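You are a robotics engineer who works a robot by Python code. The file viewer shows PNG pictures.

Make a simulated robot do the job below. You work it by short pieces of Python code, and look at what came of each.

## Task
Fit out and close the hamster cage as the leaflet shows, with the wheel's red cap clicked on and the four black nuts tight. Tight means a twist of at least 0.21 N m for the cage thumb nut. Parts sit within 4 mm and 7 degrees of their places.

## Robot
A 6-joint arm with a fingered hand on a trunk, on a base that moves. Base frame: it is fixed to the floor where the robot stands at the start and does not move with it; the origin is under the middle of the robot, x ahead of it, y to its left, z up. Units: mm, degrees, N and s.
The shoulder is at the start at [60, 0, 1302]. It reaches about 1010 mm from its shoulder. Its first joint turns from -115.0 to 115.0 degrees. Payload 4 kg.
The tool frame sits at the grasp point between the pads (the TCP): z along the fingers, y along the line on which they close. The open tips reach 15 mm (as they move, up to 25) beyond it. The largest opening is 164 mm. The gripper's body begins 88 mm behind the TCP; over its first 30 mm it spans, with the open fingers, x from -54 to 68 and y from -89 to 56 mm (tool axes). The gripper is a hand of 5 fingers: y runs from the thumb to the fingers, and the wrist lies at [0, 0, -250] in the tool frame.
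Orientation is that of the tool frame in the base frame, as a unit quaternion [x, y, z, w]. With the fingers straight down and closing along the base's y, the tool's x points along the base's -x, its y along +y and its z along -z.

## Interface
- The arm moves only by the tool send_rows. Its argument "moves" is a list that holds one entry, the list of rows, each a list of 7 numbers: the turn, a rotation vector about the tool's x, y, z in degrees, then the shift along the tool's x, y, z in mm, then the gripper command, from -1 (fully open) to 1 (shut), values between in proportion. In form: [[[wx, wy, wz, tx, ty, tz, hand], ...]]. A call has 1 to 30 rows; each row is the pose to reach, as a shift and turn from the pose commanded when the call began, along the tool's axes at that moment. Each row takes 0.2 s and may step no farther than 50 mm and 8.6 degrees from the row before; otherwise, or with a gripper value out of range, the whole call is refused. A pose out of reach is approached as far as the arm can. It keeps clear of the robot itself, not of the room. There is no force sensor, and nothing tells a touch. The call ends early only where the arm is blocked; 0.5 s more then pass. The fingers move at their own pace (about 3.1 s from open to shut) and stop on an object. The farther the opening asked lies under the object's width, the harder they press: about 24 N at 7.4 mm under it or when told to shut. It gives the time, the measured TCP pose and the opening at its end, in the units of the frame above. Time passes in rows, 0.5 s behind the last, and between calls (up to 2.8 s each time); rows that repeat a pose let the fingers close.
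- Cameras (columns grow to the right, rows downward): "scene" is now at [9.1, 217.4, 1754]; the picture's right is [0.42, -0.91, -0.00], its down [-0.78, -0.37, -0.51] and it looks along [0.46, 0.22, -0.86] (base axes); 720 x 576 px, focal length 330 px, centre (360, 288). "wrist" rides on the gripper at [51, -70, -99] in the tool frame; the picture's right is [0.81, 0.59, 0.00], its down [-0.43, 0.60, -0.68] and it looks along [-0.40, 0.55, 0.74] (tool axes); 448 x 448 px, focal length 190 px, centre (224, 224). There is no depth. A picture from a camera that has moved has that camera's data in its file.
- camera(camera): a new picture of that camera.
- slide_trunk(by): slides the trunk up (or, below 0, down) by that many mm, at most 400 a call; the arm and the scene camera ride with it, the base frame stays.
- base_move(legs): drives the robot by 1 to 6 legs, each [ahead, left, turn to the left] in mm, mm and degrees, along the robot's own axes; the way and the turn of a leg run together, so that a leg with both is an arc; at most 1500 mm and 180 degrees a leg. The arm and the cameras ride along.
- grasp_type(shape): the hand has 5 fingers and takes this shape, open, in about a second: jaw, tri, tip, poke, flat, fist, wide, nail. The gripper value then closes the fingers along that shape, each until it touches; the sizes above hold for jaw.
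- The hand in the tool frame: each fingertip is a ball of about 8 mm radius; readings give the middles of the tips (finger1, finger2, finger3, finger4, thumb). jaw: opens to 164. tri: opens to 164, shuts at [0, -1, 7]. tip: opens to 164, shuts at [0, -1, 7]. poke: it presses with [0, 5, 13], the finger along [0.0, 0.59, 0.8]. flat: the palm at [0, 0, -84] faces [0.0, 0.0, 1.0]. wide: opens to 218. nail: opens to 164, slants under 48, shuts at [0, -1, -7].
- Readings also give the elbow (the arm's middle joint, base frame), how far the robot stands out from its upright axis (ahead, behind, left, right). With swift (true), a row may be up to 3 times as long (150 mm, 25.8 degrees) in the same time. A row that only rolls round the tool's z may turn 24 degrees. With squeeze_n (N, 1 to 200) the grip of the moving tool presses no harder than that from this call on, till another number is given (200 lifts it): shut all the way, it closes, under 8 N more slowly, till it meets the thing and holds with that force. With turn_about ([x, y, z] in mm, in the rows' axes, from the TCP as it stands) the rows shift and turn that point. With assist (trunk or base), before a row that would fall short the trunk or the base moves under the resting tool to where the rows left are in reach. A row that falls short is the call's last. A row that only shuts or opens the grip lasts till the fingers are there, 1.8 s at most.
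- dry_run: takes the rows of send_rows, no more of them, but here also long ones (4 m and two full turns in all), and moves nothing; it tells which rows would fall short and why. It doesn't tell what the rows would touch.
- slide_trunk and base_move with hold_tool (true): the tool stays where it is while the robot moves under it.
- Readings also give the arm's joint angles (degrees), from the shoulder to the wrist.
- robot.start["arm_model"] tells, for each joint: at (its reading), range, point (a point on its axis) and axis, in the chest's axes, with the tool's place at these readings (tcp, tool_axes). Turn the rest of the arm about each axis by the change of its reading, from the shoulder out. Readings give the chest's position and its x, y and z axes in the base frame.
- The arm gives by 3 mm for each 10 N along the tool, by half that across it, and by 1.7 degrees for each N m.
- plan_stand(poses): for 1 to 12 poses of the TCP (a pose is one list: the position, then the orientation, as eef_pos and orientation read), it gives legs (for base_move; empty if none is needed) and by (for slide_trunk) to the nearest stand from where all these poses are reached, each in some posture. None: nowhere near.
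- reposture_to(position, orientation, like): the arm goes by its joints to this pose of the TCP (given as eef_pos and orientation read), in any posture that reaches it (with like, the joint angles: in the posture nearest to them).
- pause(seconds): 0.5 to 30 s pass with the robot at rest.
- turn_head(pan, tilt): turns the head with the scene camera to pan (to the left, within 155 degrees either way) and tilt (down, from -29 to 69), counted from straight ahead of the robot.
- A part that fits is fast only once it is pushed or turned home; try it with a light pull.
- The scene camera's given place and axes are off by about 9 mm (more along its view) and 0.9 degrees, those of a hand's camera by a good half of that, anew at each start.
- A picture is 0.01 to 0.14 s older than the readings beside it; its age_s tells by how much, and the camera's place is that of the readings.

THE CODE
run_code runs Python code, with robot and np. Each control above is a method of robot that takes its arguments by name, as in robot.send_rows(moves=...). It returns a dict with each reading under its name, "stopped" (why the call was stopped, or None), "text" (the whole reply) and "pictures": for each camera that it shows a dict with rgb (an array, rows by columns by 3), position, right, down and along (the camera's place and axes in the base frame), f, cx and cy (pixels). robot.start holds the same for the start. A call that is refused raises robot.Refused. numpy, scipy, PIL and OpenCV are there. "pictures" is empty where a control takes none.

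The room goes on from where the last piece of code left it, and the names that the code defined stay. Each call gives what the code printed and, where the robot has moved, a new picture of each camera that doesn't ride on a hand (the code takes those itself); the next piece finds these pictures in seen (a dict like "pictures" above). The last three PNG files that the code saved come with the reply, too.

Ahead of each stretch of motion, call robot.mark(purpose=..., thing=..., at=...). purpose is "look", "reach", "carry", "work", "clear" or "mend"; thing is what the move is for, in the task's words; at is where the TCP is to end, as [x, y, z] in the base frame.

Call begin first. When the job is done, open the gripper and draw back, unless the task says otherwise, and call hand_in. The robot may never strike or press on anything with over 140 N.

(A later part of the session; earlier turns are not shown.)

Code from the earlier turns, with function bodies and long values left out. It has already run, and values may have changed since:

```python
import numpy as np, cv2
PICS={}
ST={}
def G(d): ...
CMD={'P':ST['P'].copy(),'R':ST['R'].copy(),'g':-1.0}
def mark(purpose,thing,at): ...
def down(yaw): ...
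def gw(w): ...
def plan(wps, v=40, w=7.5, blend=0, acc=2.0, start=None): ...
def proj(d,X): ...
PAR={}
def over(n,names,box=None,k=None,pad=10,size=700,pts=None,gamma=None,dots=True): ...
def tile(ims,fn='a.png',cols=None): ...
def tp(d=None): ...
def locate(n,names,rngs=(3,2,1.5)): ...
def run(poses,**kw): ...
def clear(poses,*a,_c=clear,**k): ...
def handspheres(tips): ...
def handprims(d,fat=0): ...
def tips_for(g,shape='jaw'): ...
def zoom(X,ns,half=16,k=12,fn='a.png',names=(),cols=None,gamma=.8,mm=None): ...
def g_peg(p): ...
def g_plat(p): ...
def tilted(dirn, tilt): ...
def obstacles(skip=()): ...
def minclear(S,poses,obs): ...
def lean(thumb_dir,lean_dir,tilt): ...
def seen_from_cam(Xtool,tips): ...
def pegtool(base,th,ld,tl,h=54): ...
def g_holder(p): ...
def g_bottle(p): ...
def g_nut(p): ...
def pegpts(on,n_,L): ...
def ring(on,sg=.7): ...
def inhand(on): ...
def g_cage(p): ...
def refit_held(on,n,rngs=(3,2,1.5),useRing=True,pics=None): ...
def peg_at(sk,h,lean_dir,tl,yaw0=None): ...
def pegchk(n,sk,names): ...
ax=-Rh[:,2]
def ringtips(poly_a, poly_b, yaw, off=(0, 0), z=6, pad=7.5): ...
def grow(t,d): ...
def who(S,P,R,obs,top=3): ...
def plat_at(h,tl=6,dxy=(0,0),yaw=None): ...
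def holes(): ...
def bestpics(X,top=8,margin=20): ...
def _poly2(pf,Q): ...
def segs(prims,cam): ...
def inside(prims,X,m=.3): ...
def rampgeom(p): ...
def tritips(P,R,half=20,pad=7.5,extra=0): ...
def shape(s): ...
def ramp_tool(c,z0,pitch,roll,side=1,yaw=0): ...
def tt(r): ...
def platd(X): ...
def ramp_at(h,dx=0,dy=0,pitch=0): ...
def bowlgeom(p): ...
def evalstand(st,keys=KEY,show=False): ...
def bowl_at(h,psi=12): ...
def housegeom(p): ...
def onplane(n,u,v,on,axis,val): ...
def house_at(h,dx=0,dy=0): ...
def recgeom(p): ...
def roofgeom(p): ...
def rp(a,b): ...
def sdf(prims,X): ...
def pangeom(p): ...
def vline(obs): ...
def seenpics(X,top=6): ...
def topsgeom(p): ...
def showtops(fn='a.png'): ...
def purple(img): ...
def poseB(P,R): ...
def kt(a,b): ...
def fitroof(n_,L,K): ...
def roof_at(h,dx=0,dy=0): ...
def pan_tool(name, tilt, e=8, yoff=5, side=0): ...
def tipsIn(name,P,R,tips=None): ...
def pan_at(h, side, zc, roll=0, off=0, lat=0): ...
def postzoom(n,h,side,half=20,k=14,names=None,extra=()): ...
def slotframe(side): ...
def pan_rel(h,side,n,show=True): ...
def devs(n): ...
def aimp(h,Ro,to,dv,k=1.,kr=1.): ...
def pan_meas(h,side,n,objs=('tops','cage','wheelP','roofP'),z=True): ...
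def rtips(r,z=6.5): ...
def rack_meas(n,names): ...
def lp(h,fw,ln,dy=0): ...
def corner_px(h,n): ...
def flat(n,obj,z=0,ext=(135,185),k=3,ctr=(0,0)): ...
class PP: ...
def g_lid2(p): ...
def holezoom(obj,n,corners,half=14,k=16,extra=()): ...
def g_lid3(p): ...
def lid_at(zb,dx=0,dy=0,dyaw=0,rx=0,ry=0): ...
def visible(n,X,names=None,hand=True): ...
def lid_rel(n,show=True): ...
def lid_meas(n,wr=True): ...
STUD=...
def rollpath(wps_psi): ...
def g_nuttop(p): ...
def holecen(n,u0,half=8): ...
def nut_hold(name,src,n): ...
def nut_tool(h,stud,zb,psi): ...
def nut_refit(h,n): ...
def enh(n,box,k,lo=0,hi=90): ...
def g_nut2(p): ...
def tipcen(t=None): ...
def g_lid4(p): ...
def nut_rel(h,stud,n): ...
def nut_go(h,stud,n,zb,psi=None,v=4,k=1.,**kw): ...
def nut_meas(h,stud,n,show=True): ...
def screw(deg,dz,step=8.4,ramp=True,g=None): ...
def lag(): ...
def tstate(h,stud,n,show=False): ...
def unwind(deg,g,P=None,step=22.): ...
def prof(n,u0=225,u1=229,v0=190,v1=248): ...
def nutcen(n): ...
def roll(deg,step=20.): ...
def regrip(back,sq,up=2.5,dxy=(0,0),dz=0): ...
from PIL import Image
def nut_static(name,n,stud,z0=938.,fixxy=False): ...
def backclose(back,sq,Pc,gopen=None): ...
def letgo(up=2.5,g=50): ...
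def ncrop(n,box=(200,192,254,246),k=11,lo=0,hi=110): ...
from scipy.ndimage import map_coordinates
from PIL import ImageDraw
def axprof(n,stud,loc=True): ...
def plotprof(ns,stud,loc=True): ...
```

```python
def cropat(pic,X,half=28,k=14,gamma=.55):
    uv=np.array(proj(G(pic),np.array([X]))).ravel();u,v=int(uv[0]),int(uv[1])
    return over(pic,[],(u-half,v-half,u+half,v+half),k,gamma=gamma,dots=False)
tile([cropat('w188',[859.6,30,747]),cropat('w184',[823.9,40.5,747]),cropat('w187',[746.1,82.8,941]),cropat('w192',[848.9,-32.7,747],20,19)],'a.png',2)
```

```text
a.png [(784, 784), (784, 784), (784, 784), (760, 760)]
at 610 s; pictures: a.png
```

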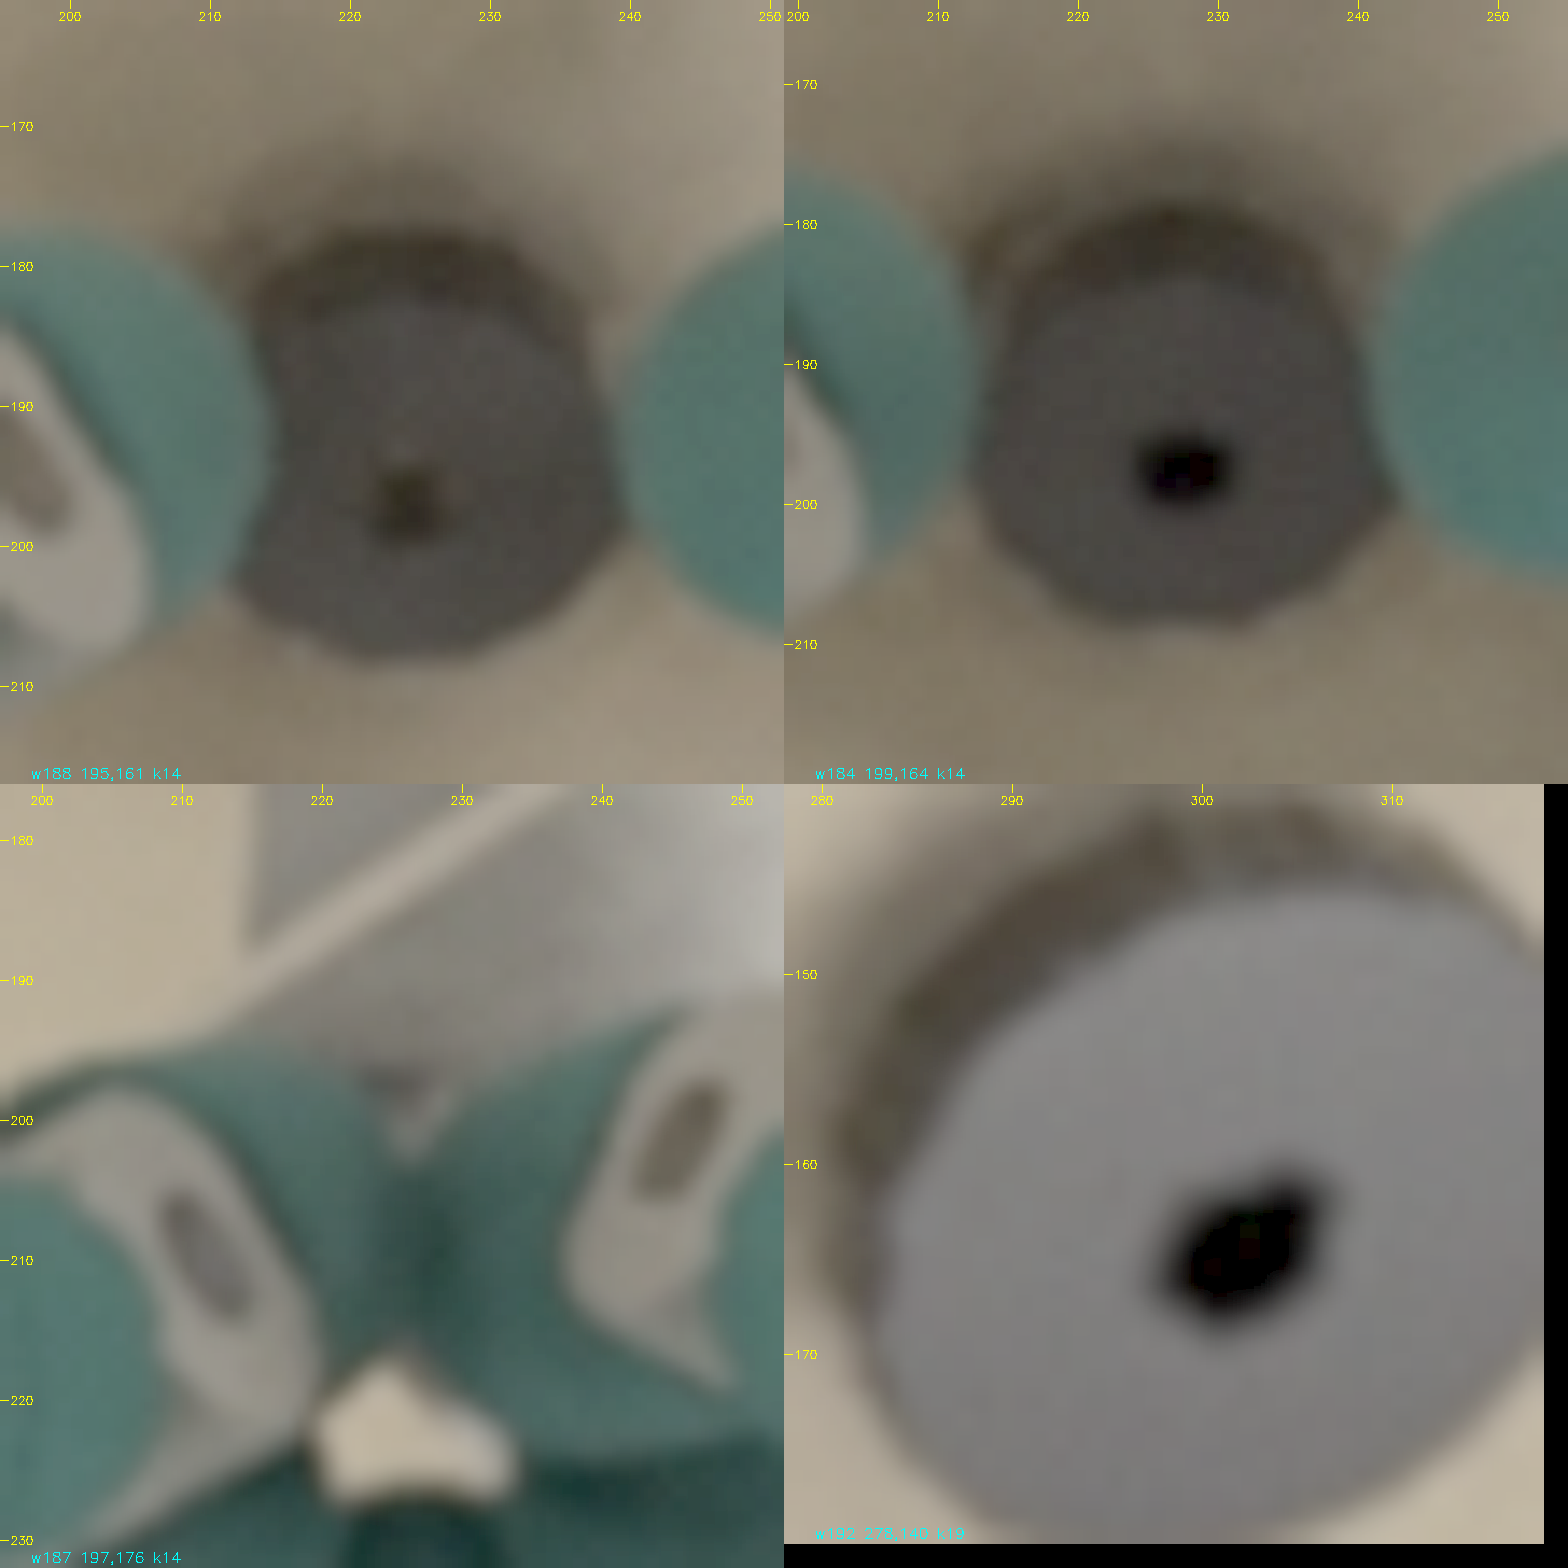

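```python
n=run([(CMD['P'],CMD['R'],gw(50))]);print(tipcen())
assert tipcen()[1]>27
n0=n
n=backclose(327,22,np.array([746.7,82.2,951.8]));tstate('hn0','BL',n,True)
```

```text
pic 215 t 610.6 stopped None P [746.4  83.5 954.7] err [-0.3  0.8  0.2] rot err [-0.3  0.1  0.1] w 50.3 q [-18.5  39.3   0.  102.   -0.2  38.9 163.3] chest [ 178.6  -83.5 1249.3]
(array([-0. , -0.1]), np.float64(32.065009462874094))
pic 216 t 615.8 stopped None P [745.9  83.1 950.7] err [-0.8  0.9 -1.1] rot err [-0.2  0.2 -0.2] w 37.8 q [ -18.4   39.7    0.   102.     0.    38.5 -163.7] chest [ 178.7  -83.3 1249.2]
w 37.8 tips (array([-1.2, -1. ]), np.float64(18.57122780299134)) z [3.1 1.8 3.1 3.6 2.2]
hole px [225.3 229.1] in tool [np.float64(-0.57), np.float64(-0.7), np.float64(12.74)]
w216 dp [ 0.3 -0.2 -1.1  0.   0.1 -0. ] sd [0.2 0.1 0.1] {'lidP': (344, 0.18), 'cage': (93, 0.57)} tool [746.2  82.9 949.6]
nut z 936.8 xy off [0.7 0.7] | tool z 949.6 cmd 951.8 | yaw err -0.19 -0.21 | lag [ 3.6  1.3  1.4 -0.3 -1.1] mean 1.0 | tips z 2.8 r 18.6 J7 -163.7
a.png [(875, 875)]
at 616 s; pictures: scene, a.png
```

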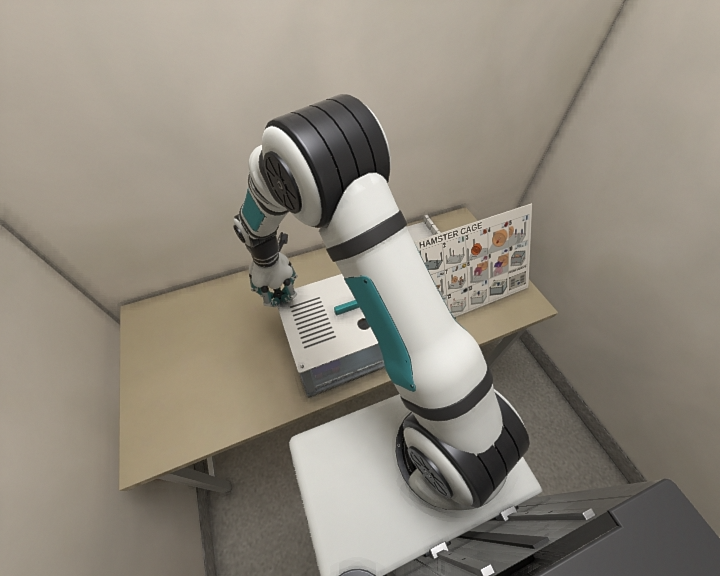

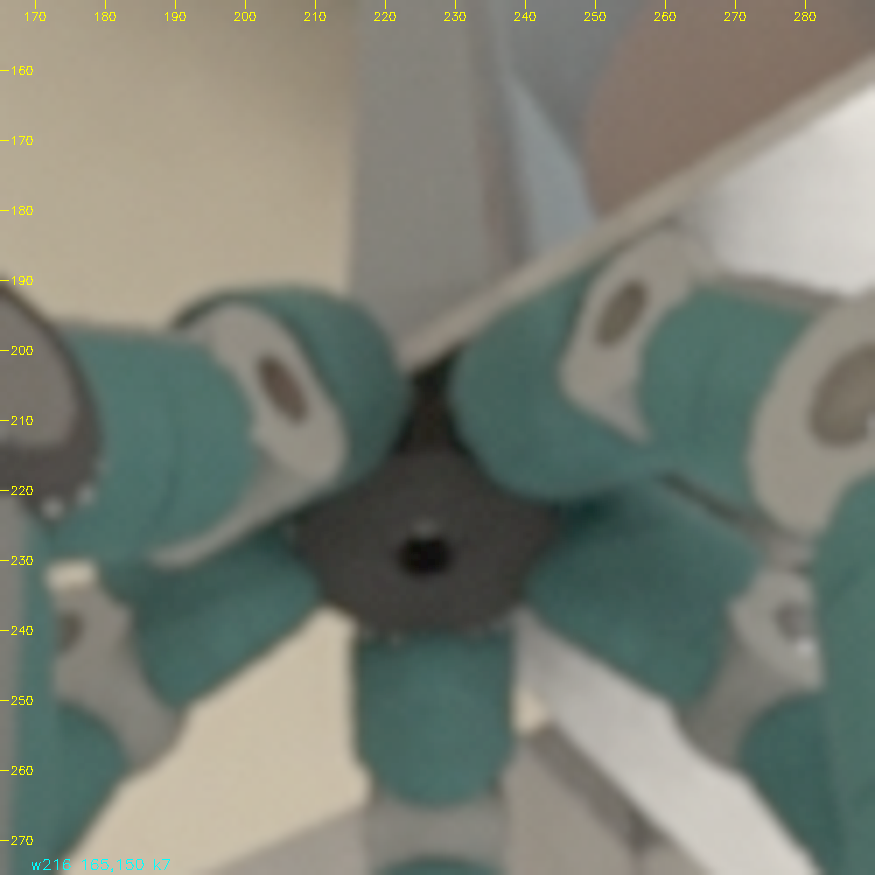

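```python
n=run(roll(120,20));tstate('hn0','BL',n,True)
```

```text
pic 217 t 617.7 stopped None P [746.3  84.  950.8] err [-0.4  1.8 -1. ] rot err [ 0.  -0.1  0. ] w 36.6 q [-18.5  39.5   0.  102.4  -0.1  37.8 -43.8] chest [ 177.9  -82.9 1248.7]
hole px [226.  229.4] in tool [np.float64(-0.23), np.float64(-0.46), np.float64(12.52)]
w217 dp [ 1.5 -0.8  0.1 -0.  -0.   0.1] sd [0.  0.1 0.1] {'lidP': (370, 0.27)} tool [747.8  83.2 950.8]
nut z 938.3 xy off [ 1.7 -0.1] | tool z 950.8 cmd 951.8 | yaw err 0.04 0.10 | lag [ 2.6  0.2  1.4 -0.3 -0.9] mean 0.6 | tips z 3.0 r 18.9 J7 -43.8
a.png [(875, 875)]
at 618 s; pictures: scene, a.png
```

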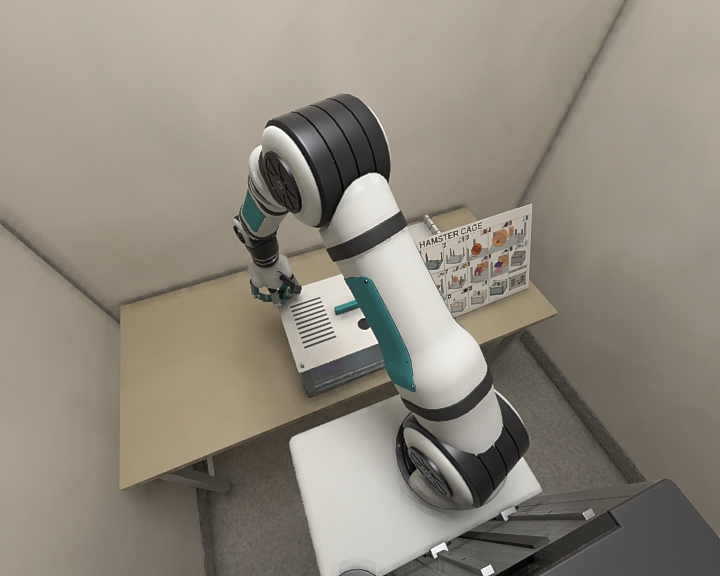

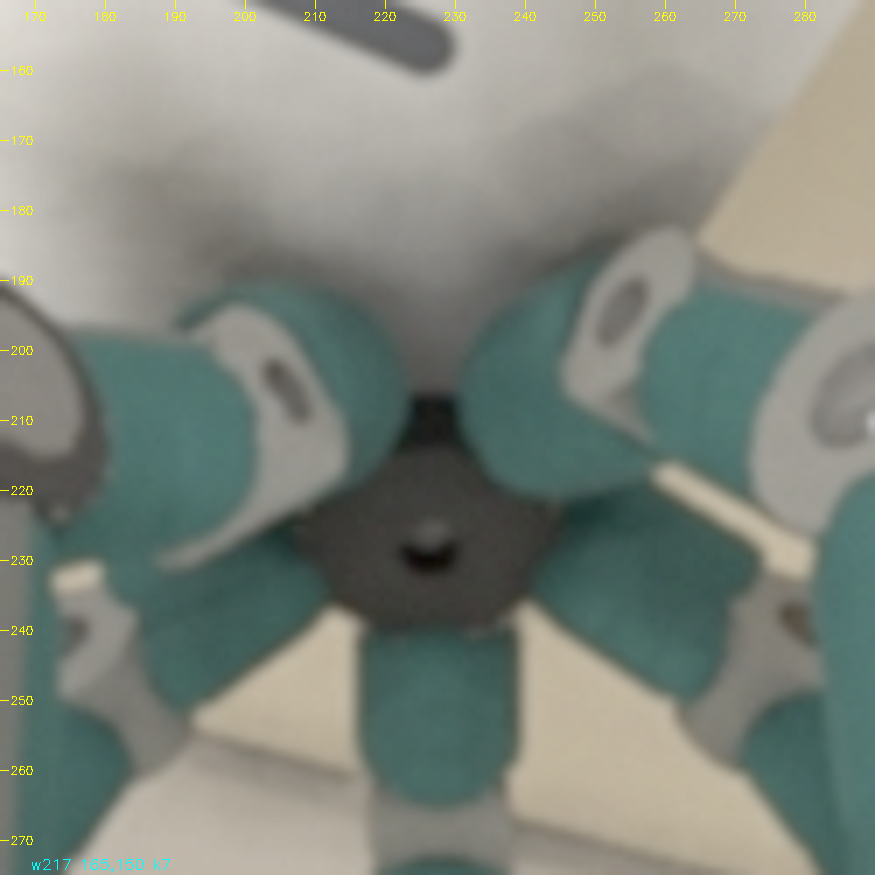

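```python
n=run(roll(207,20));tstate('hn0','BL',n,False)
Image.fromarray(np.vstack([np.hstack([ncrop(i,box=(206,205,246,245),k=15,hi=80) for i in ii]) for ii in ([211,212,213],[216,217,n])])).save('a.png')
```

```text
pic 218 t 620.6 stopped None P [742.6  85.9 954. ] err [-4.1  3.7  2.2] rot err [-0.4 -0.   0.4] w 32.2 q [-18.7  39.3   0.  102.3  -0.3  38.5 163.4] chest [ 176.1  -82.7 1250.1]
hole px [228.1 226.6] in tool [np.float64(0.98), np.float64(0.25), np.float64(15.2)]
w218 dp [ 0.3 -0.6 -1.6 -0.   0.  -0. ] sd [0.2 0.2 0.2] {'lidP': (325, 0.15), 'cage': (101, 0.77)} tool [743.   85.3 952.4]
nut z 937.2 xy off [-2.7  1.5] | tool z 952.4 cmd 951.8 | yaw err 0.39 0.38 | lag [76.1 71.6 62.8 35.6 -2. ] mean 48.8 | tips z -1.6 r 17.7 J7 163.4
at 621 s; pictures: scene, a.png
```

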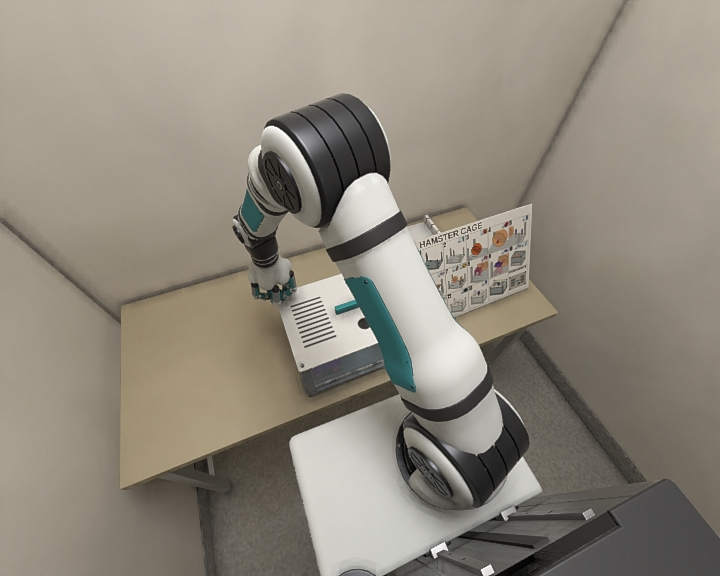

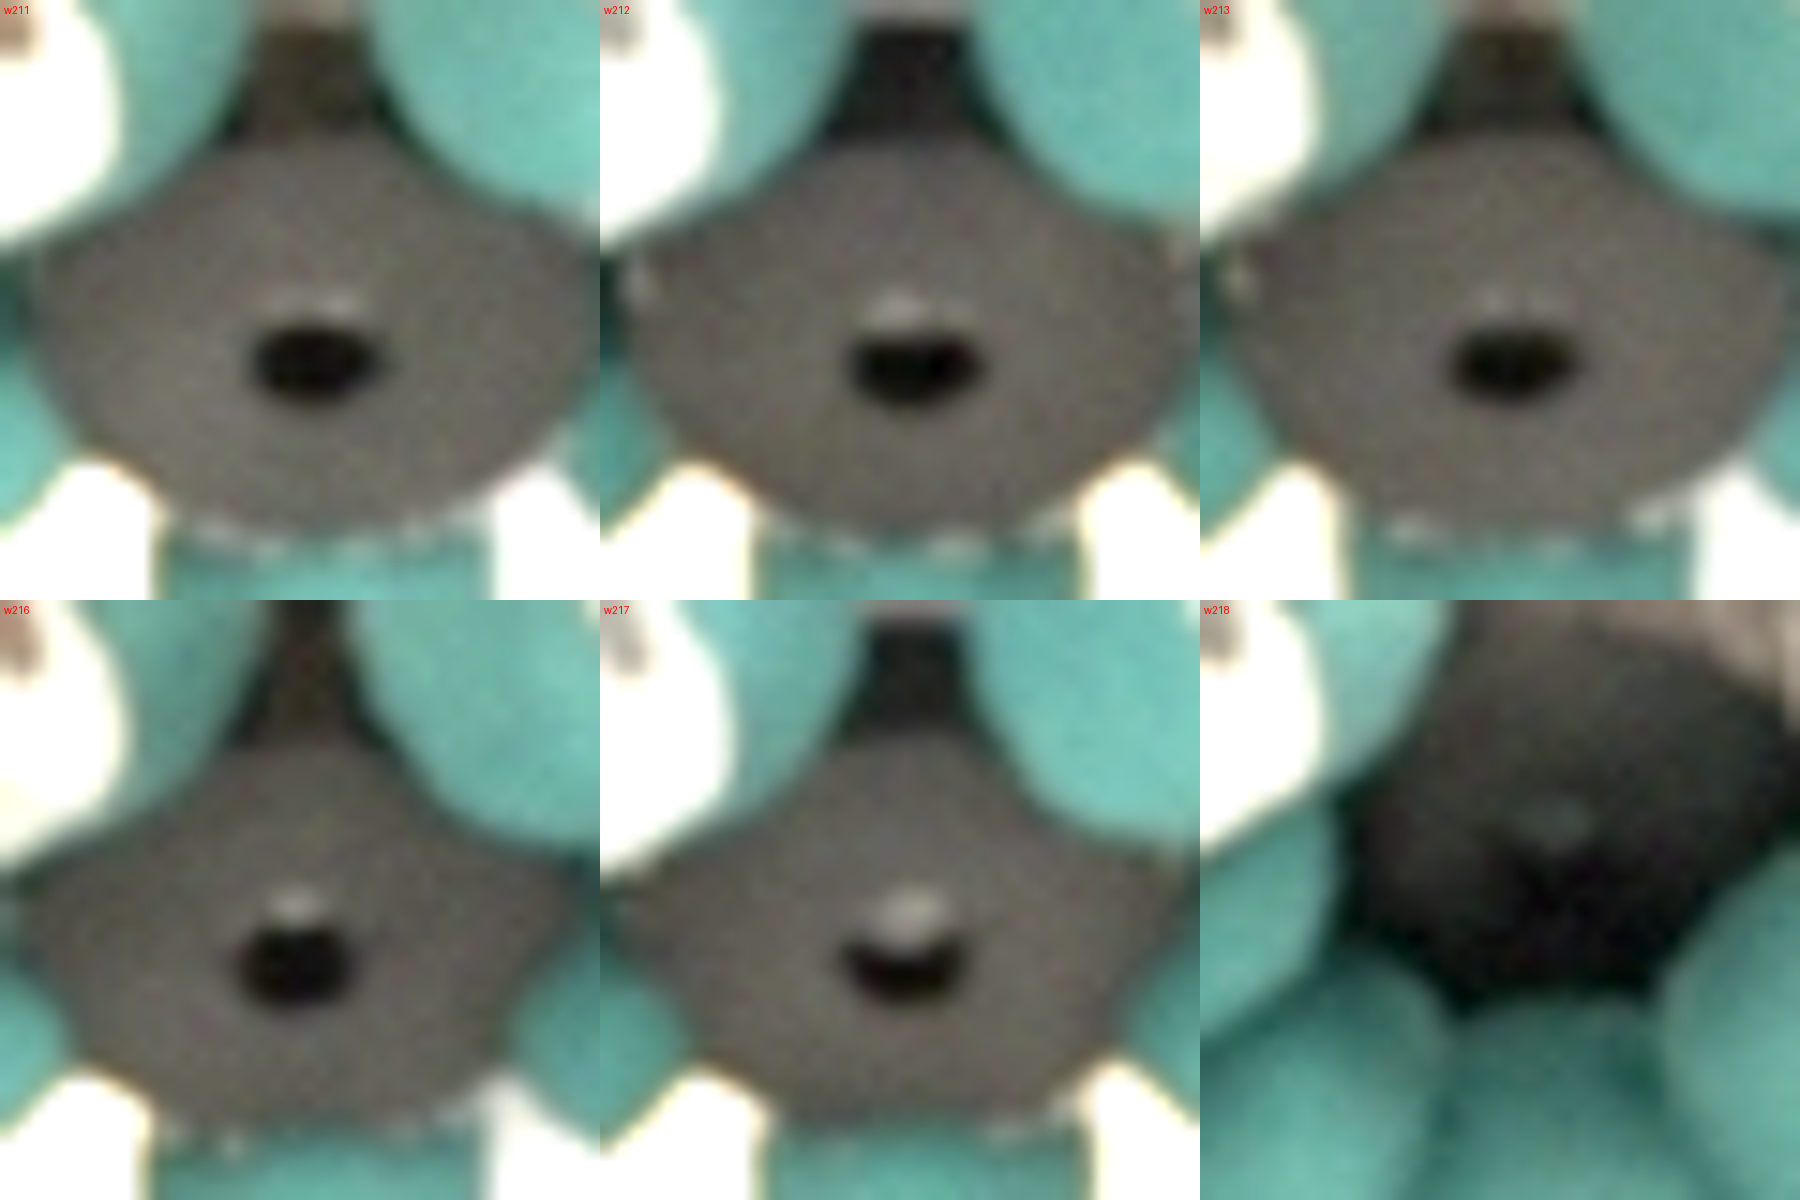

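```python
print(ST['tips'].round(1),np.hypot(ST['tips'][:,0],ST['tips'][:,1]).round(1));print(ST['r']['text'])
tile([over('w218',[],(120,110,340,330),4,gamma=.7,dots=False),over('w213',[],(120,110,340,330),4,gamma=.7,dots=False)],'a.png',2)
```

```text
[[  8.9  14.3  -4.5]
 [ -7.8  10.9  -4.9]
 [-14.8  -2.3  -3.2]
 [-10.4 -14.1   0.2]
 [ -0.7 -19.8   4.4]] [16.8 13.4 15.  17.5 19.8]
time: 620.6
eef_pos: [523.3, 534.3, 953.4]
orientation: [0.991, -0.136, 0.002, 0.003]
gripper_width: 32.2
shape: jaw
fingertips: [[8.9, 14.3, -4.5], [-7.8, 10.9, -4.9], [-14.8, -2.3, -3.2], [-10.4, -14.1, 0.2], [-0.7, -19.8, 4.4]]
joint angles: [-18.7, 39.3, 0.0, 102.3, -0.3, 38.5, 163.4]
elbow: [371.9, 294.2, 1497.7]
joints allow a turn about the tool's z of: [10.0, -330.0]
trunk travel left (down, up): [-777.0, 213.0]
robot x, y, heading: [190.1, 43.8, 39.0]
stands out: [684.0, 324.0, 309.0, 316.0]
chest position: [188.9, 46.5, 1250.1]
chest axes: [[0.7788, 0.6273, -0.0003], [-0.6273, 0.7788, -0.0025], [-0.0013, 0.0021, 1.0]]
head pan, tilt: [-22.0, 55.0]
a.png [(880, 880), (880, 880)]
at 621 s; pictures: a.png
```

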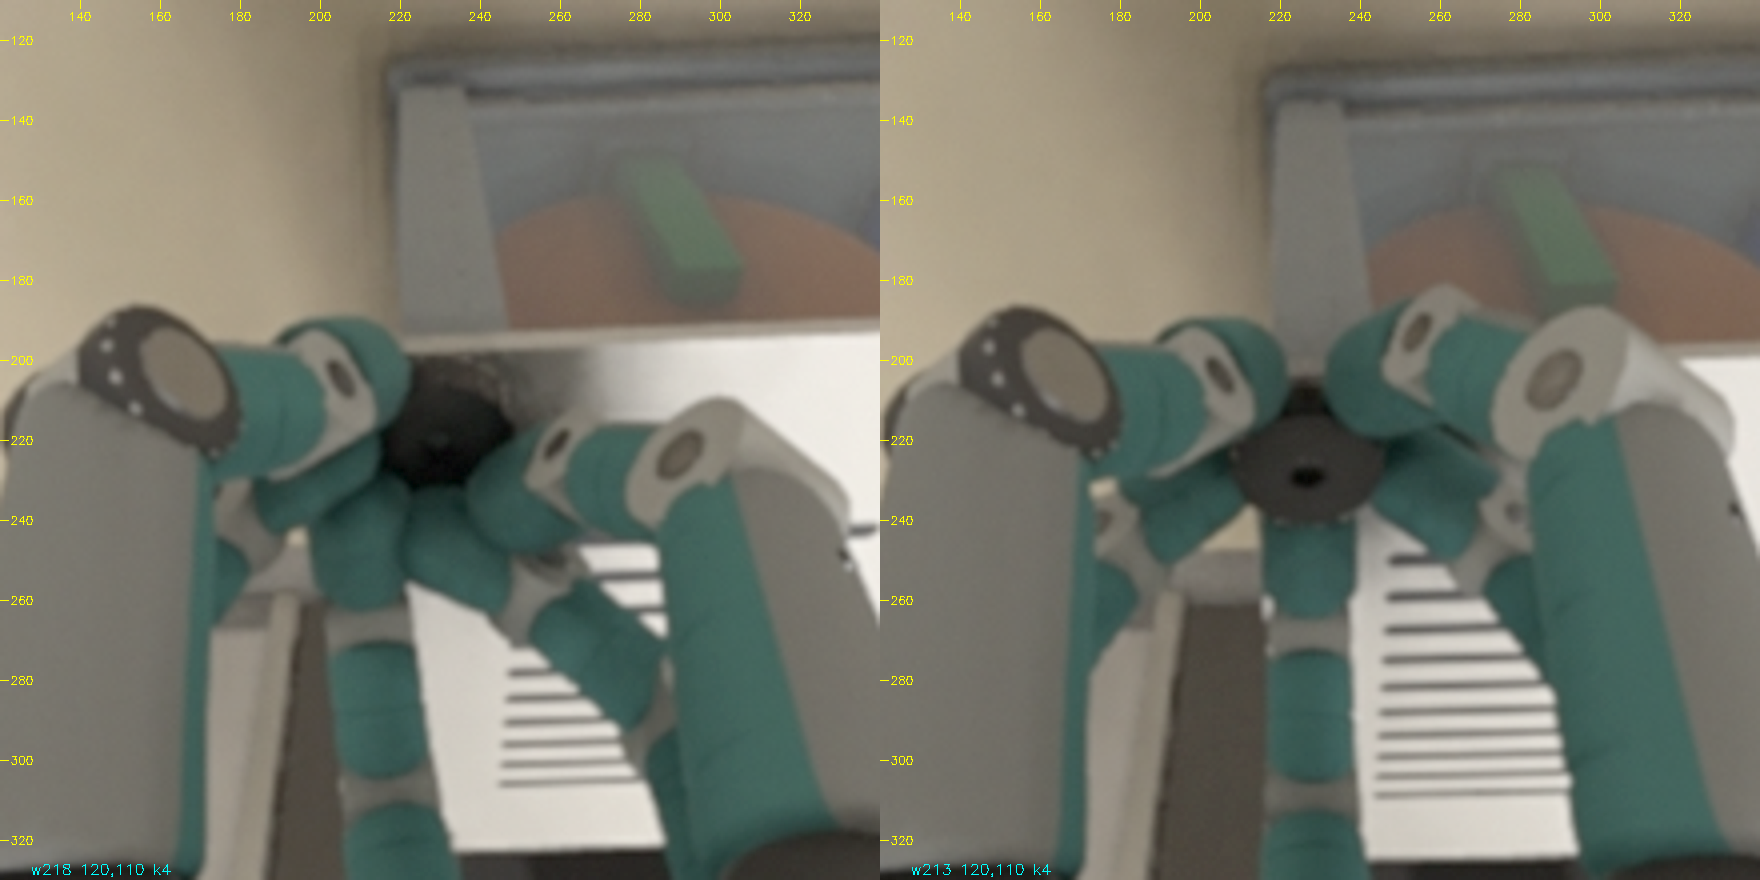

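```python
P0=CMD['P'].copy();R0=CMD['R'].copy()
n=run([(P0+[0,0,3],R0,gw(26)),(P0+[0,0,3],R0,gw(50))]);print(tipcen(),lag())
plotprof((206,210,215,n),'BL')
Image.fromarray(np.vstack([np.hstack([ncrop(i,k=14,hi=130) for i in ii]) for ii in ([206,210],[215,n])])).save('b.png')
```

```text
pic 219 t 623.0 stopped None P [746.3  82.  954.3] err [-0.4 -0.2 -0.5] rot err [-0.3 -0.   0.2] w 50.2 q [-18.4  39.2   0.  102.2  -0.2  38.5 163.3] chest [ 177.3  -82.7 1249.1]
(array([0.2, 0.4]), np.float64(33.24784508162581)) [-0.3 -0.5  0.2  1.8 -0.3]
w206 dp [-0.4  1.2  0.  -0.   0.  -0. ] sd [0.2 0.1 0.2] {'lidP': (348, 0.16), 'cage': (88, 0.51)} tool [746.2  82.  953.7]
w210 dp [ 0.4  0.9 -1.2 -0.1  0.  -0. ] sd [0.2 0.1 0.2] {'lidP': (379, 0.14), 'cage': (102, 0.55)} tool [746.5  82.1 952.9]
w215 dp [ 0.2 -0.6 -0.9 -0.1  0.  -0.1] sd [0.2 0.1 0.2] {'lidP': (430, 0.14), 'cage': (95, 0.68)} tool [746.6  82.9 953.8]
w219 dp [ 0.3  0.6 -0.7 -0.1  0.  -0.1] sd [0.2 0.1 0.2] {'lidP': (440, 0.14), 'cage': (105, 0.56)} tool [746.5  82.6 953.6]
at 623 s; pictures: scene, a.png, b.png
```

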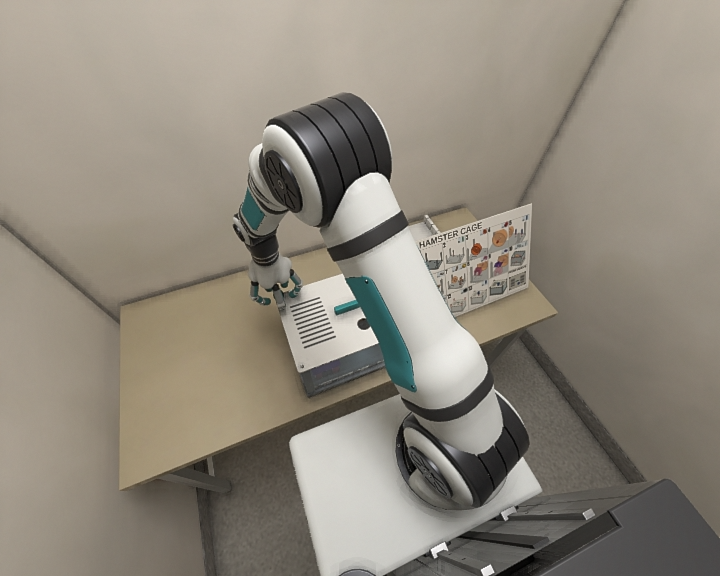

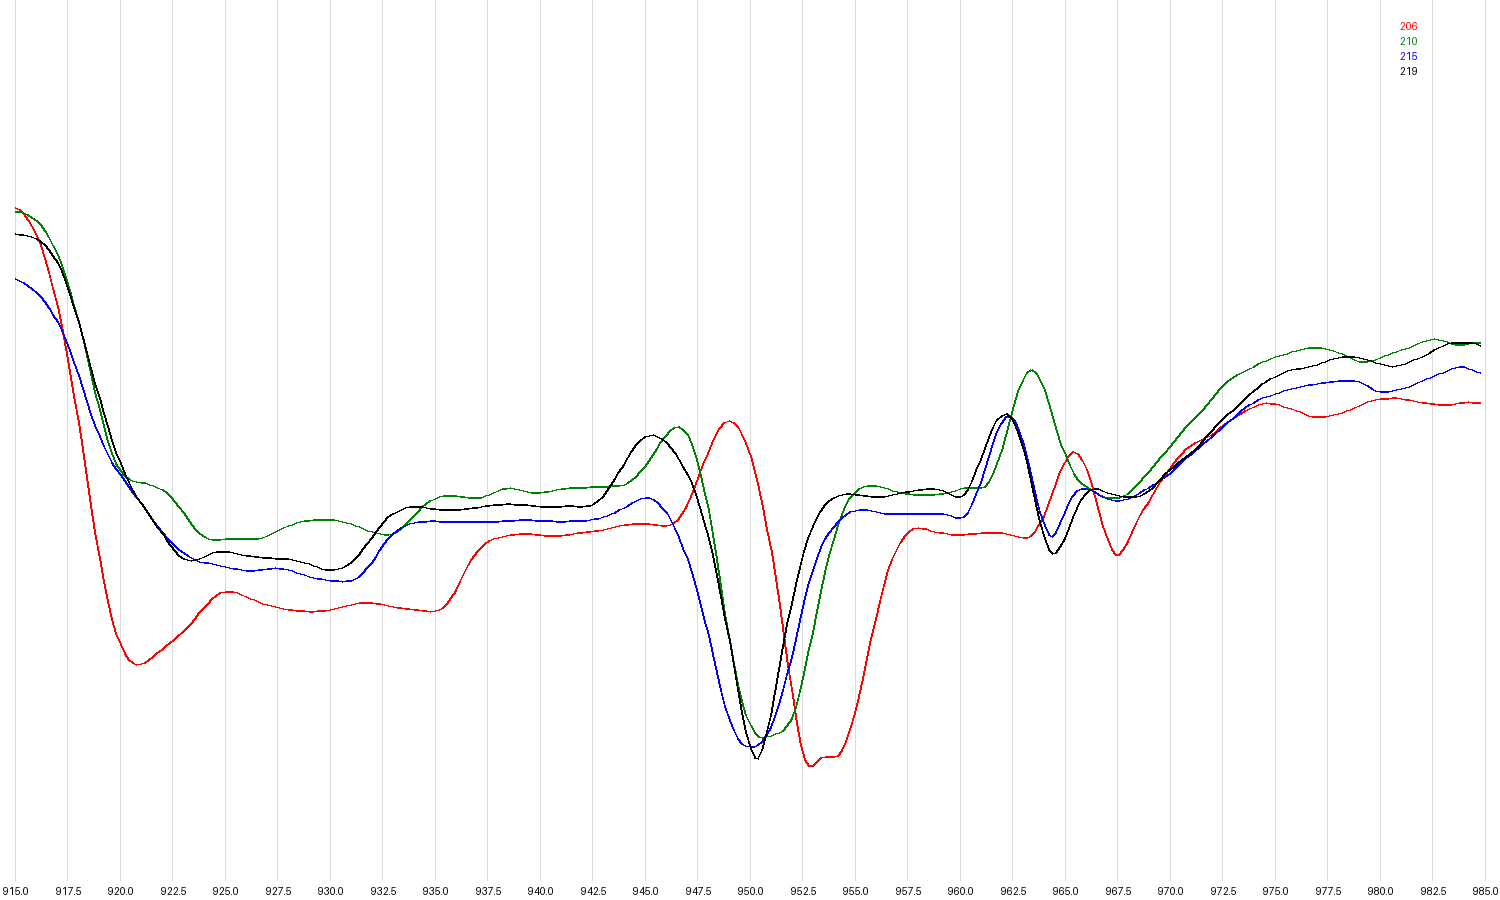

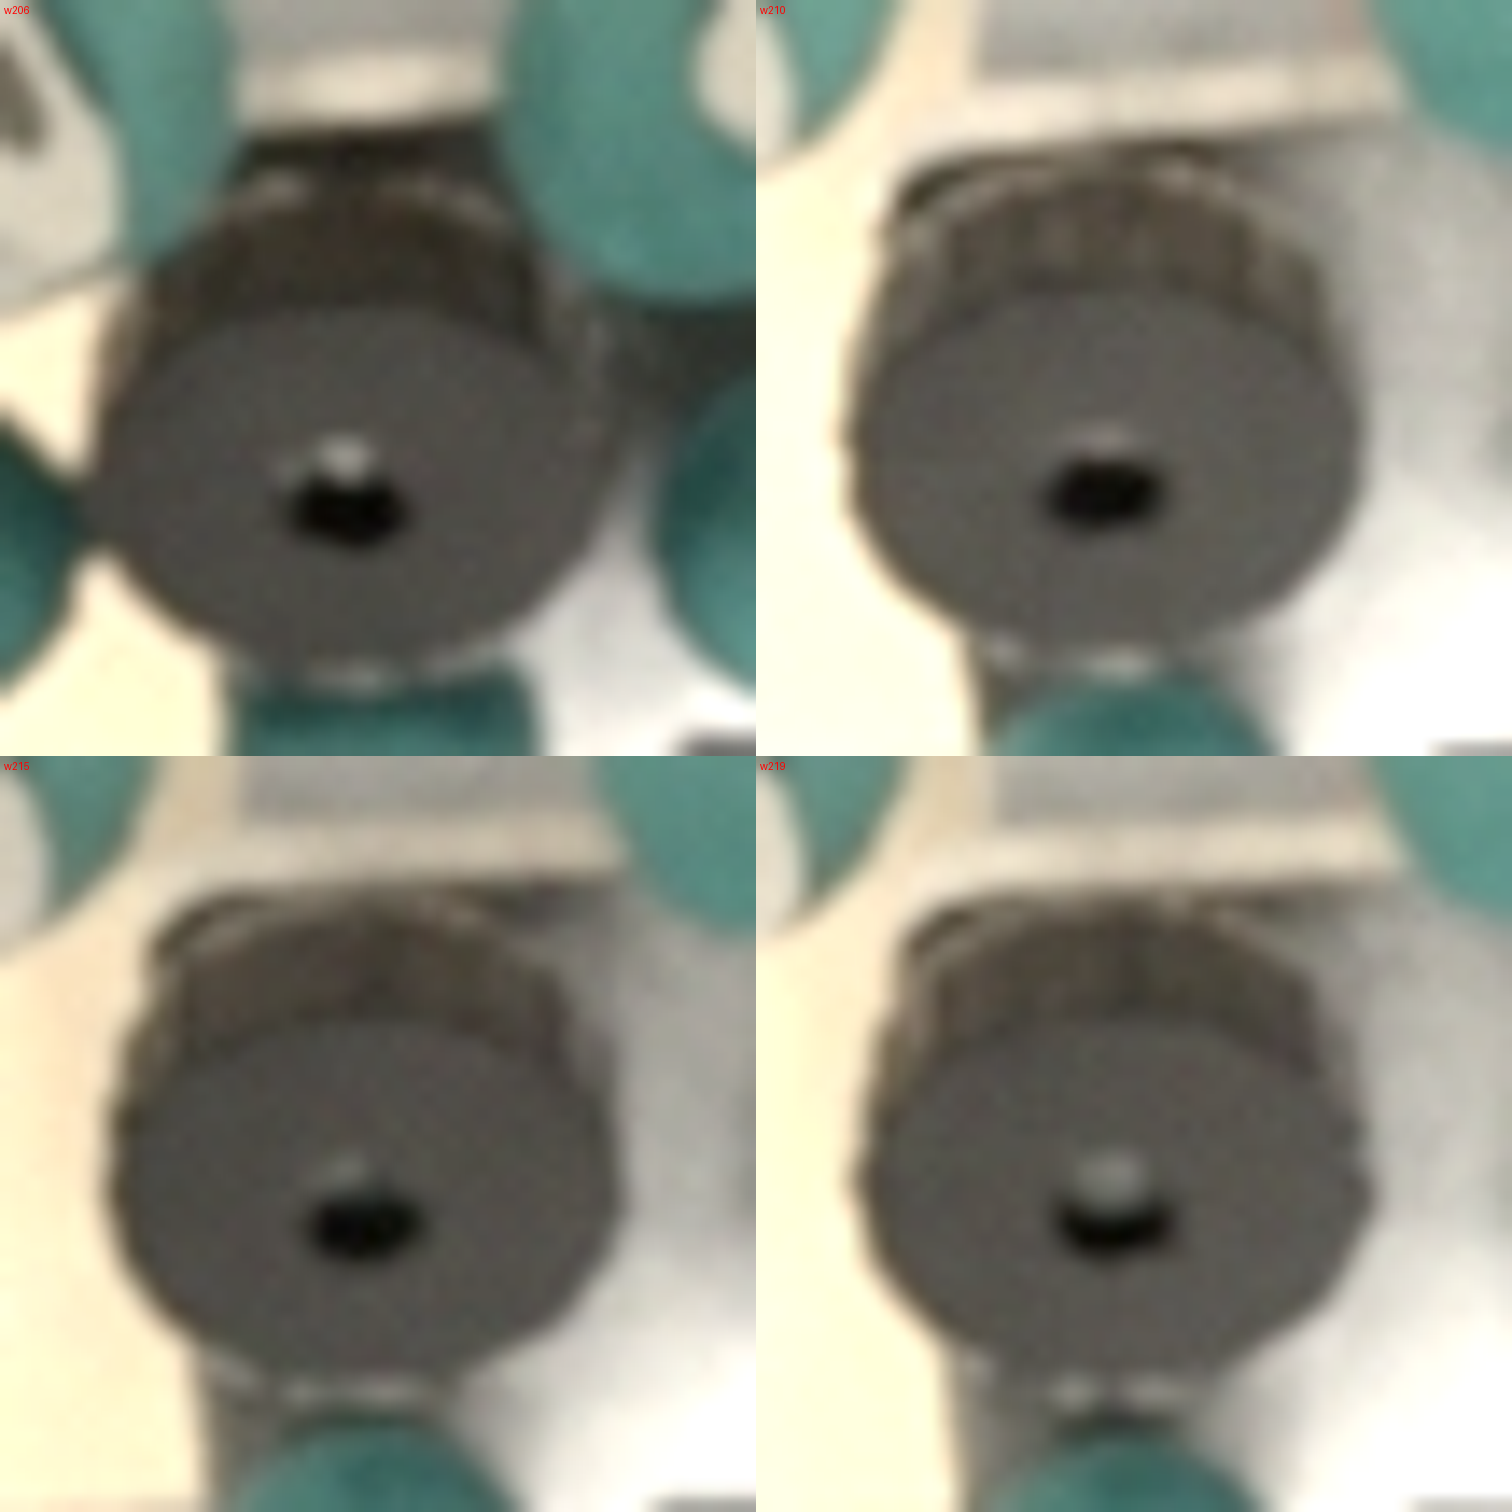

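```python
mark('work','back left black nut',[746.6,82.4,951])
Pu=CMD['P'].copy();pl=unwind(130,CMD['g']);R1=pl[-1][1];Pc=np.array([746.6,82.4,952.])
pl[-1]=(Pu*.5+Pc*.5,R1,gw(44))
pl+=[(Pc,R1,gw(37)),(Pc,R1,gw(30)),(Pc-[0,0,.7],R1,gw(24)),(Pc-[0,0,1.4],R1,gw(18))]
n=run(pl,squeeze_n=14);print(ST['tips'].round(1));tstate('hn0','BL',n,True)
```

```text
pic 220 t 625.9 stopped None P [746.7  81.6 952.8] err [ 0.1 -0.8  2.2] rot err [ 0.1  0.  -0. ] w 25.8 q [-18.4  39.6   0.  102.    0.1  38.3  33.1] chest [ 177.   -82.9 1249.1]
[[ 20.3  -5.8   7.1]
 [ 12.   17.3   6.8]
 [-13.7  19.7   5.6]
 [-18.2  -6.1   6.2]
 [ -0.4 -19.8   5.8]]
hole px [228.2 226.5] in tool [np.float64(1.02), np.float64(0.34), np.float64(15.44)]
w220 dp [ 0.5 -0.5 -0.5 -0.   0.  -0.1] sd [0.  0.1 0.1] {'lidP': (479, 0.23), 'cage': (114, 0.57)} tool [747.1  81.1 952.3]
nut z 936.9 xy off [ 1.6 -0.7] | tool z 952.3 cmd 950.6 | yaw err -0.02 -0.17 | lag [ 2.1  1.3 -1.2  0.5 -1.2] mean 0.3 | tips z 6.3 r 21.1 J7 33.1
a.png [(875, 875)]
at 626 s; pictures: scene, a.png
```

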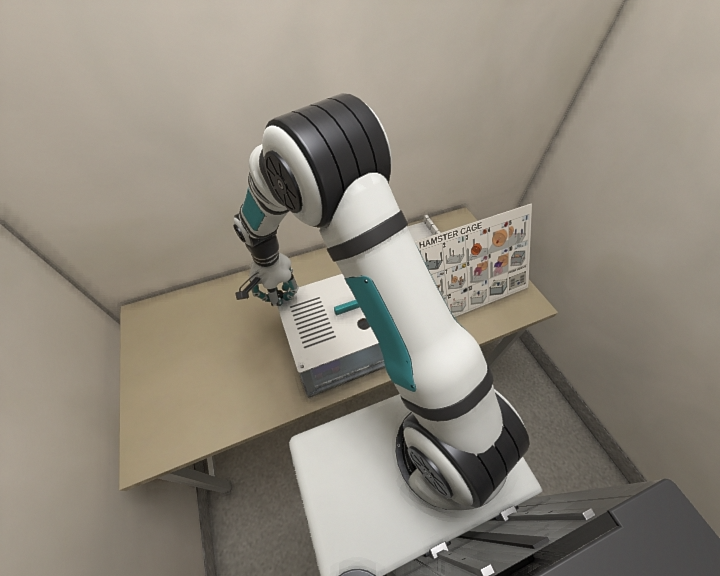

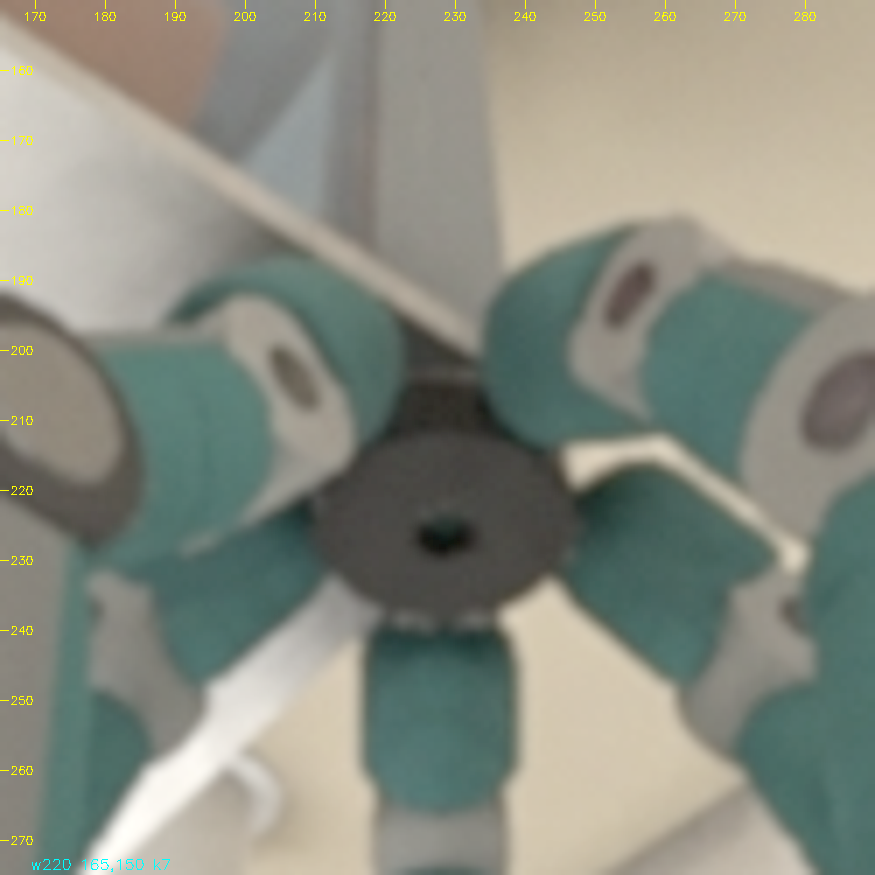

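```python
n=run([(CMD['P'],CMD['R'],gw(14))]);print(ST['tips'].round(1));tstate('hn0','BL',n,False)
```

```text
pic 221 t 626.4 stopped None P [746.2  83.4 951.9] err [-0.4  1.   1.3] rot err [ 0.2  0.1 -0. ] w 25.5 q [-18.3  39.6   0.  102.1   0.3  38.3  32.9] chest [ 177.   -82.5 1249.1]
[[ 19.2  -5.8   6.6]
 [ 11.2  17.1   6.5]
 [-11.5  16.    4. ]
 [-17.3  -6.3   4.8]
 [ -0.2 -18.2   6.3]]
hole px [228.1 228.8] in tool [np.float64(0.88), np.float64(0.26), np.float64(13.16)]
w221 dp [ 0.5 -1.7 -0.8 -0.   0.  -0.2] sd [0.  0.1 0.1] {'lidP': (480, 0.26), 'cage': (102, 0.74)} tool [746.7  81.7 951.1]
nut z 937.9 xy off [ 1.1 -0.3] | tool z 951.1 cmd 950.6 | yaw err -0.00 -0.17 | lag [ 1.2  2.8 -0.3  2.  -0.6] mean 1.0 | tips z 5.6 r 19.4 J7 32.9
at 626 s; pictures: scene
```

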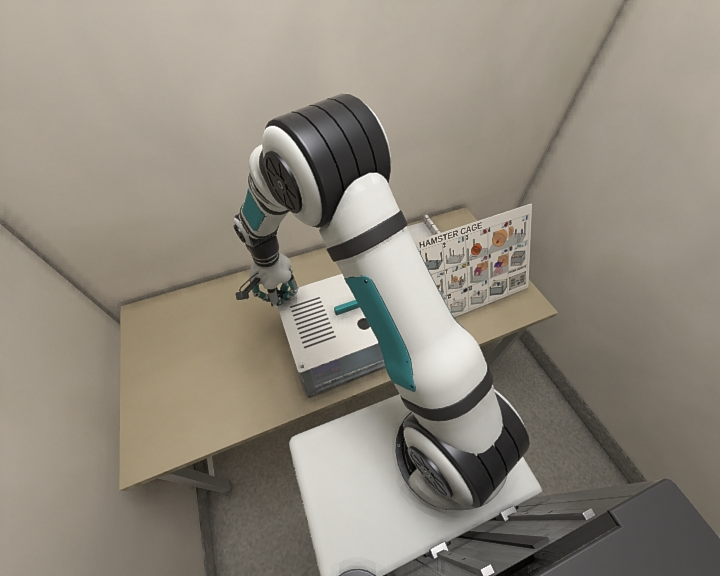

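```python
n=run(roll(30,10));print(ST['tips'].round(1));tstate('hn0','BL',n,True)
```

```text
pic 222 t 627.8 stopped None P [745.6  83.7 951.5] err [-1.   1.3  0.9] rot err [0.2 0.2 0.8] w 25.2 q [-18.4  39.6   0.  102.1   0.4  38.4  62. ] chest [ 177.1  -82.4 1249.1]
[[ 17.6  -9.3   6.4]
 [ 15.4  12.8   5.9]
 [ -6.   18.7   4.3]
 [-17.   -4.7   4.5]
 [ -0.2 -18.2   6.3]]
hole px [228.6 228.6] in tool [np.float64(1.1), np.float64(0.42), np.float64(13.26)]
w222 dp [ 0.6 -1.9 -0.6 -0.1  0.   0.1] sd [0.1 0.2 0.2] {'lidP': (284, 0.11), 'cage': (125, 0.43)} tool [746.2  81.8 950.9]
nut z 937.7 xy off [ 1.1 -0.4] | tool z 950.9 cmd 950.6 | yaw err 0.82 0.88 | lag [ -9.9 -14.3 -18.2  -2.5  -0.6] mean -9.1 | tips z 5.5 r 19.0 J7 62.0
a.png [(875, 875)]
at 628 s; pictures: scene, a.png
```

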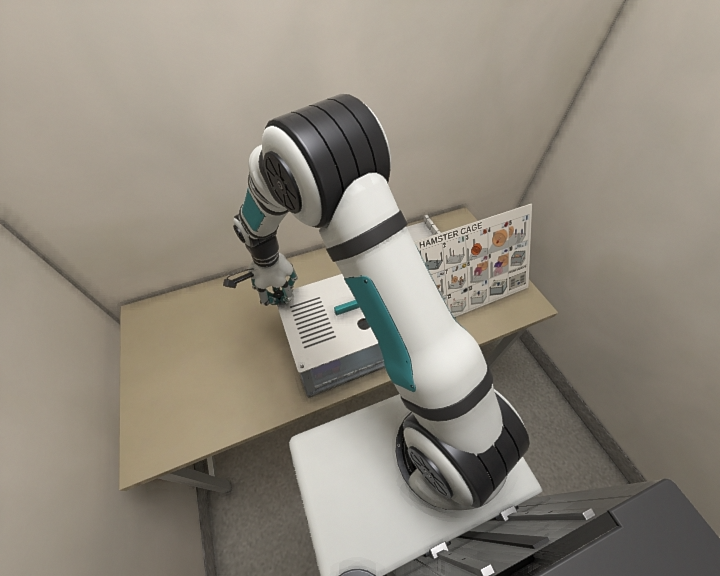

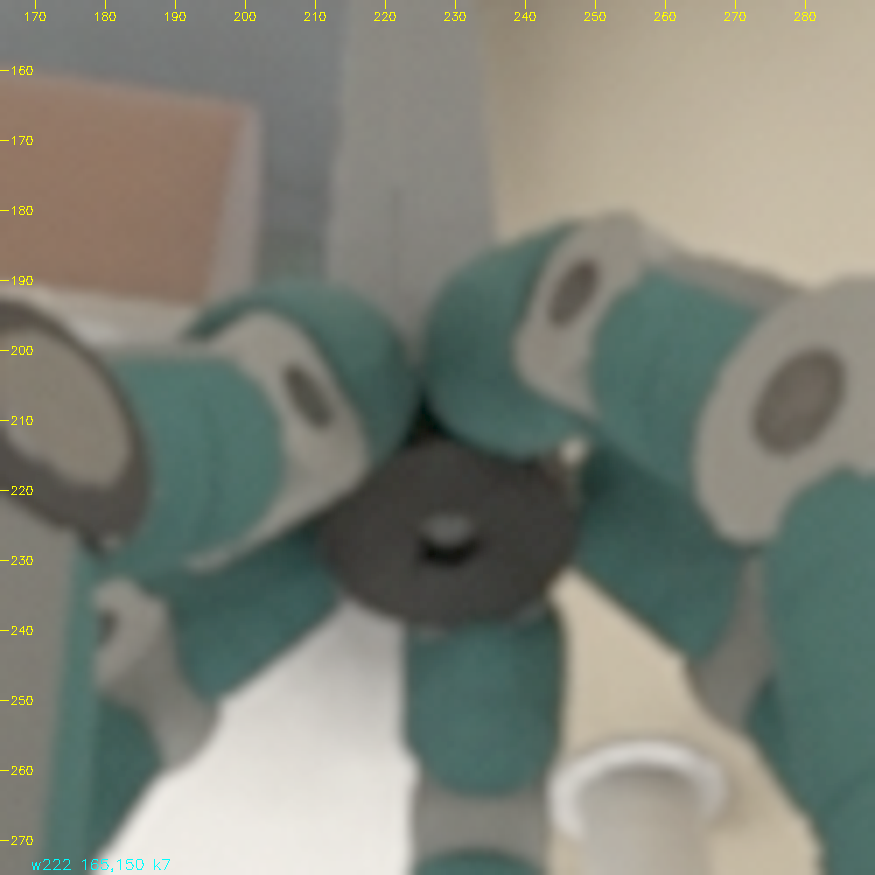

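```python
mark('clear','back left black nut',CMD['P']+[0,0,2])
n=run([(CMD['P']+[0,0,1],CMD['R'],gw(20)),(CMD['P']+[0,0,1],CMD['R'],gw(50))]);print(tipcen(),lag())
def psi_of(R): 
    ps=np.arange(0,360,.1);return ps[np.argmax([np.trace(down(p).T@R) for p in ps])]
print(psi_of(CMD['R']))
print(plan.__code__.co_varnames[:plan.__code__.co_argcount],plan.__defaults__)
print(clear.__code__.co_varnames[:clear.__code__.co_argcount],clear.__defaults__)
print([ (o[0] if isinstance(o,tuple) else o) for o in obstacles()] if not isinstance(obstacles(),dict) else list(obstacles().keys()))
```

```text
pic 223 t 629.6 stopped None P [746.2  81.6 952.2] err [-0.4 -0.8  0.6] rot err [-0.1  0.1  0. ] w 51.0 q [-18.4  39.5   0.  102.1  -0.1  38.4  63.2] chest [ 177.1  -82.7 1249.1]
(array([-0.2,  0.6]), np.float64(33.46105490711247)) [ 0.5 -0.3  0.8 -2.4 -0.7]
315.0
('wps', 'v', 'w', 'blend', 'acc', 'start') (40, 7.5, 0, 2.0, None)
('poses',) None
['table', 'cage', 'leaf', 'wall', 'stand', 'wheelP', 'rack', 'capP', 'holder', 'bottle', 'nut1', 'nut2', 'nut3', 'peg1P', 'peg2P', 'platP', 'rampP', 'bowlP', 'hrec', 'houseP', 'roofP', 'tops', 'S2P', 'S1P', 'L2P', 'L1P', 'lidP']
at 630 s; pictures: scene
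```

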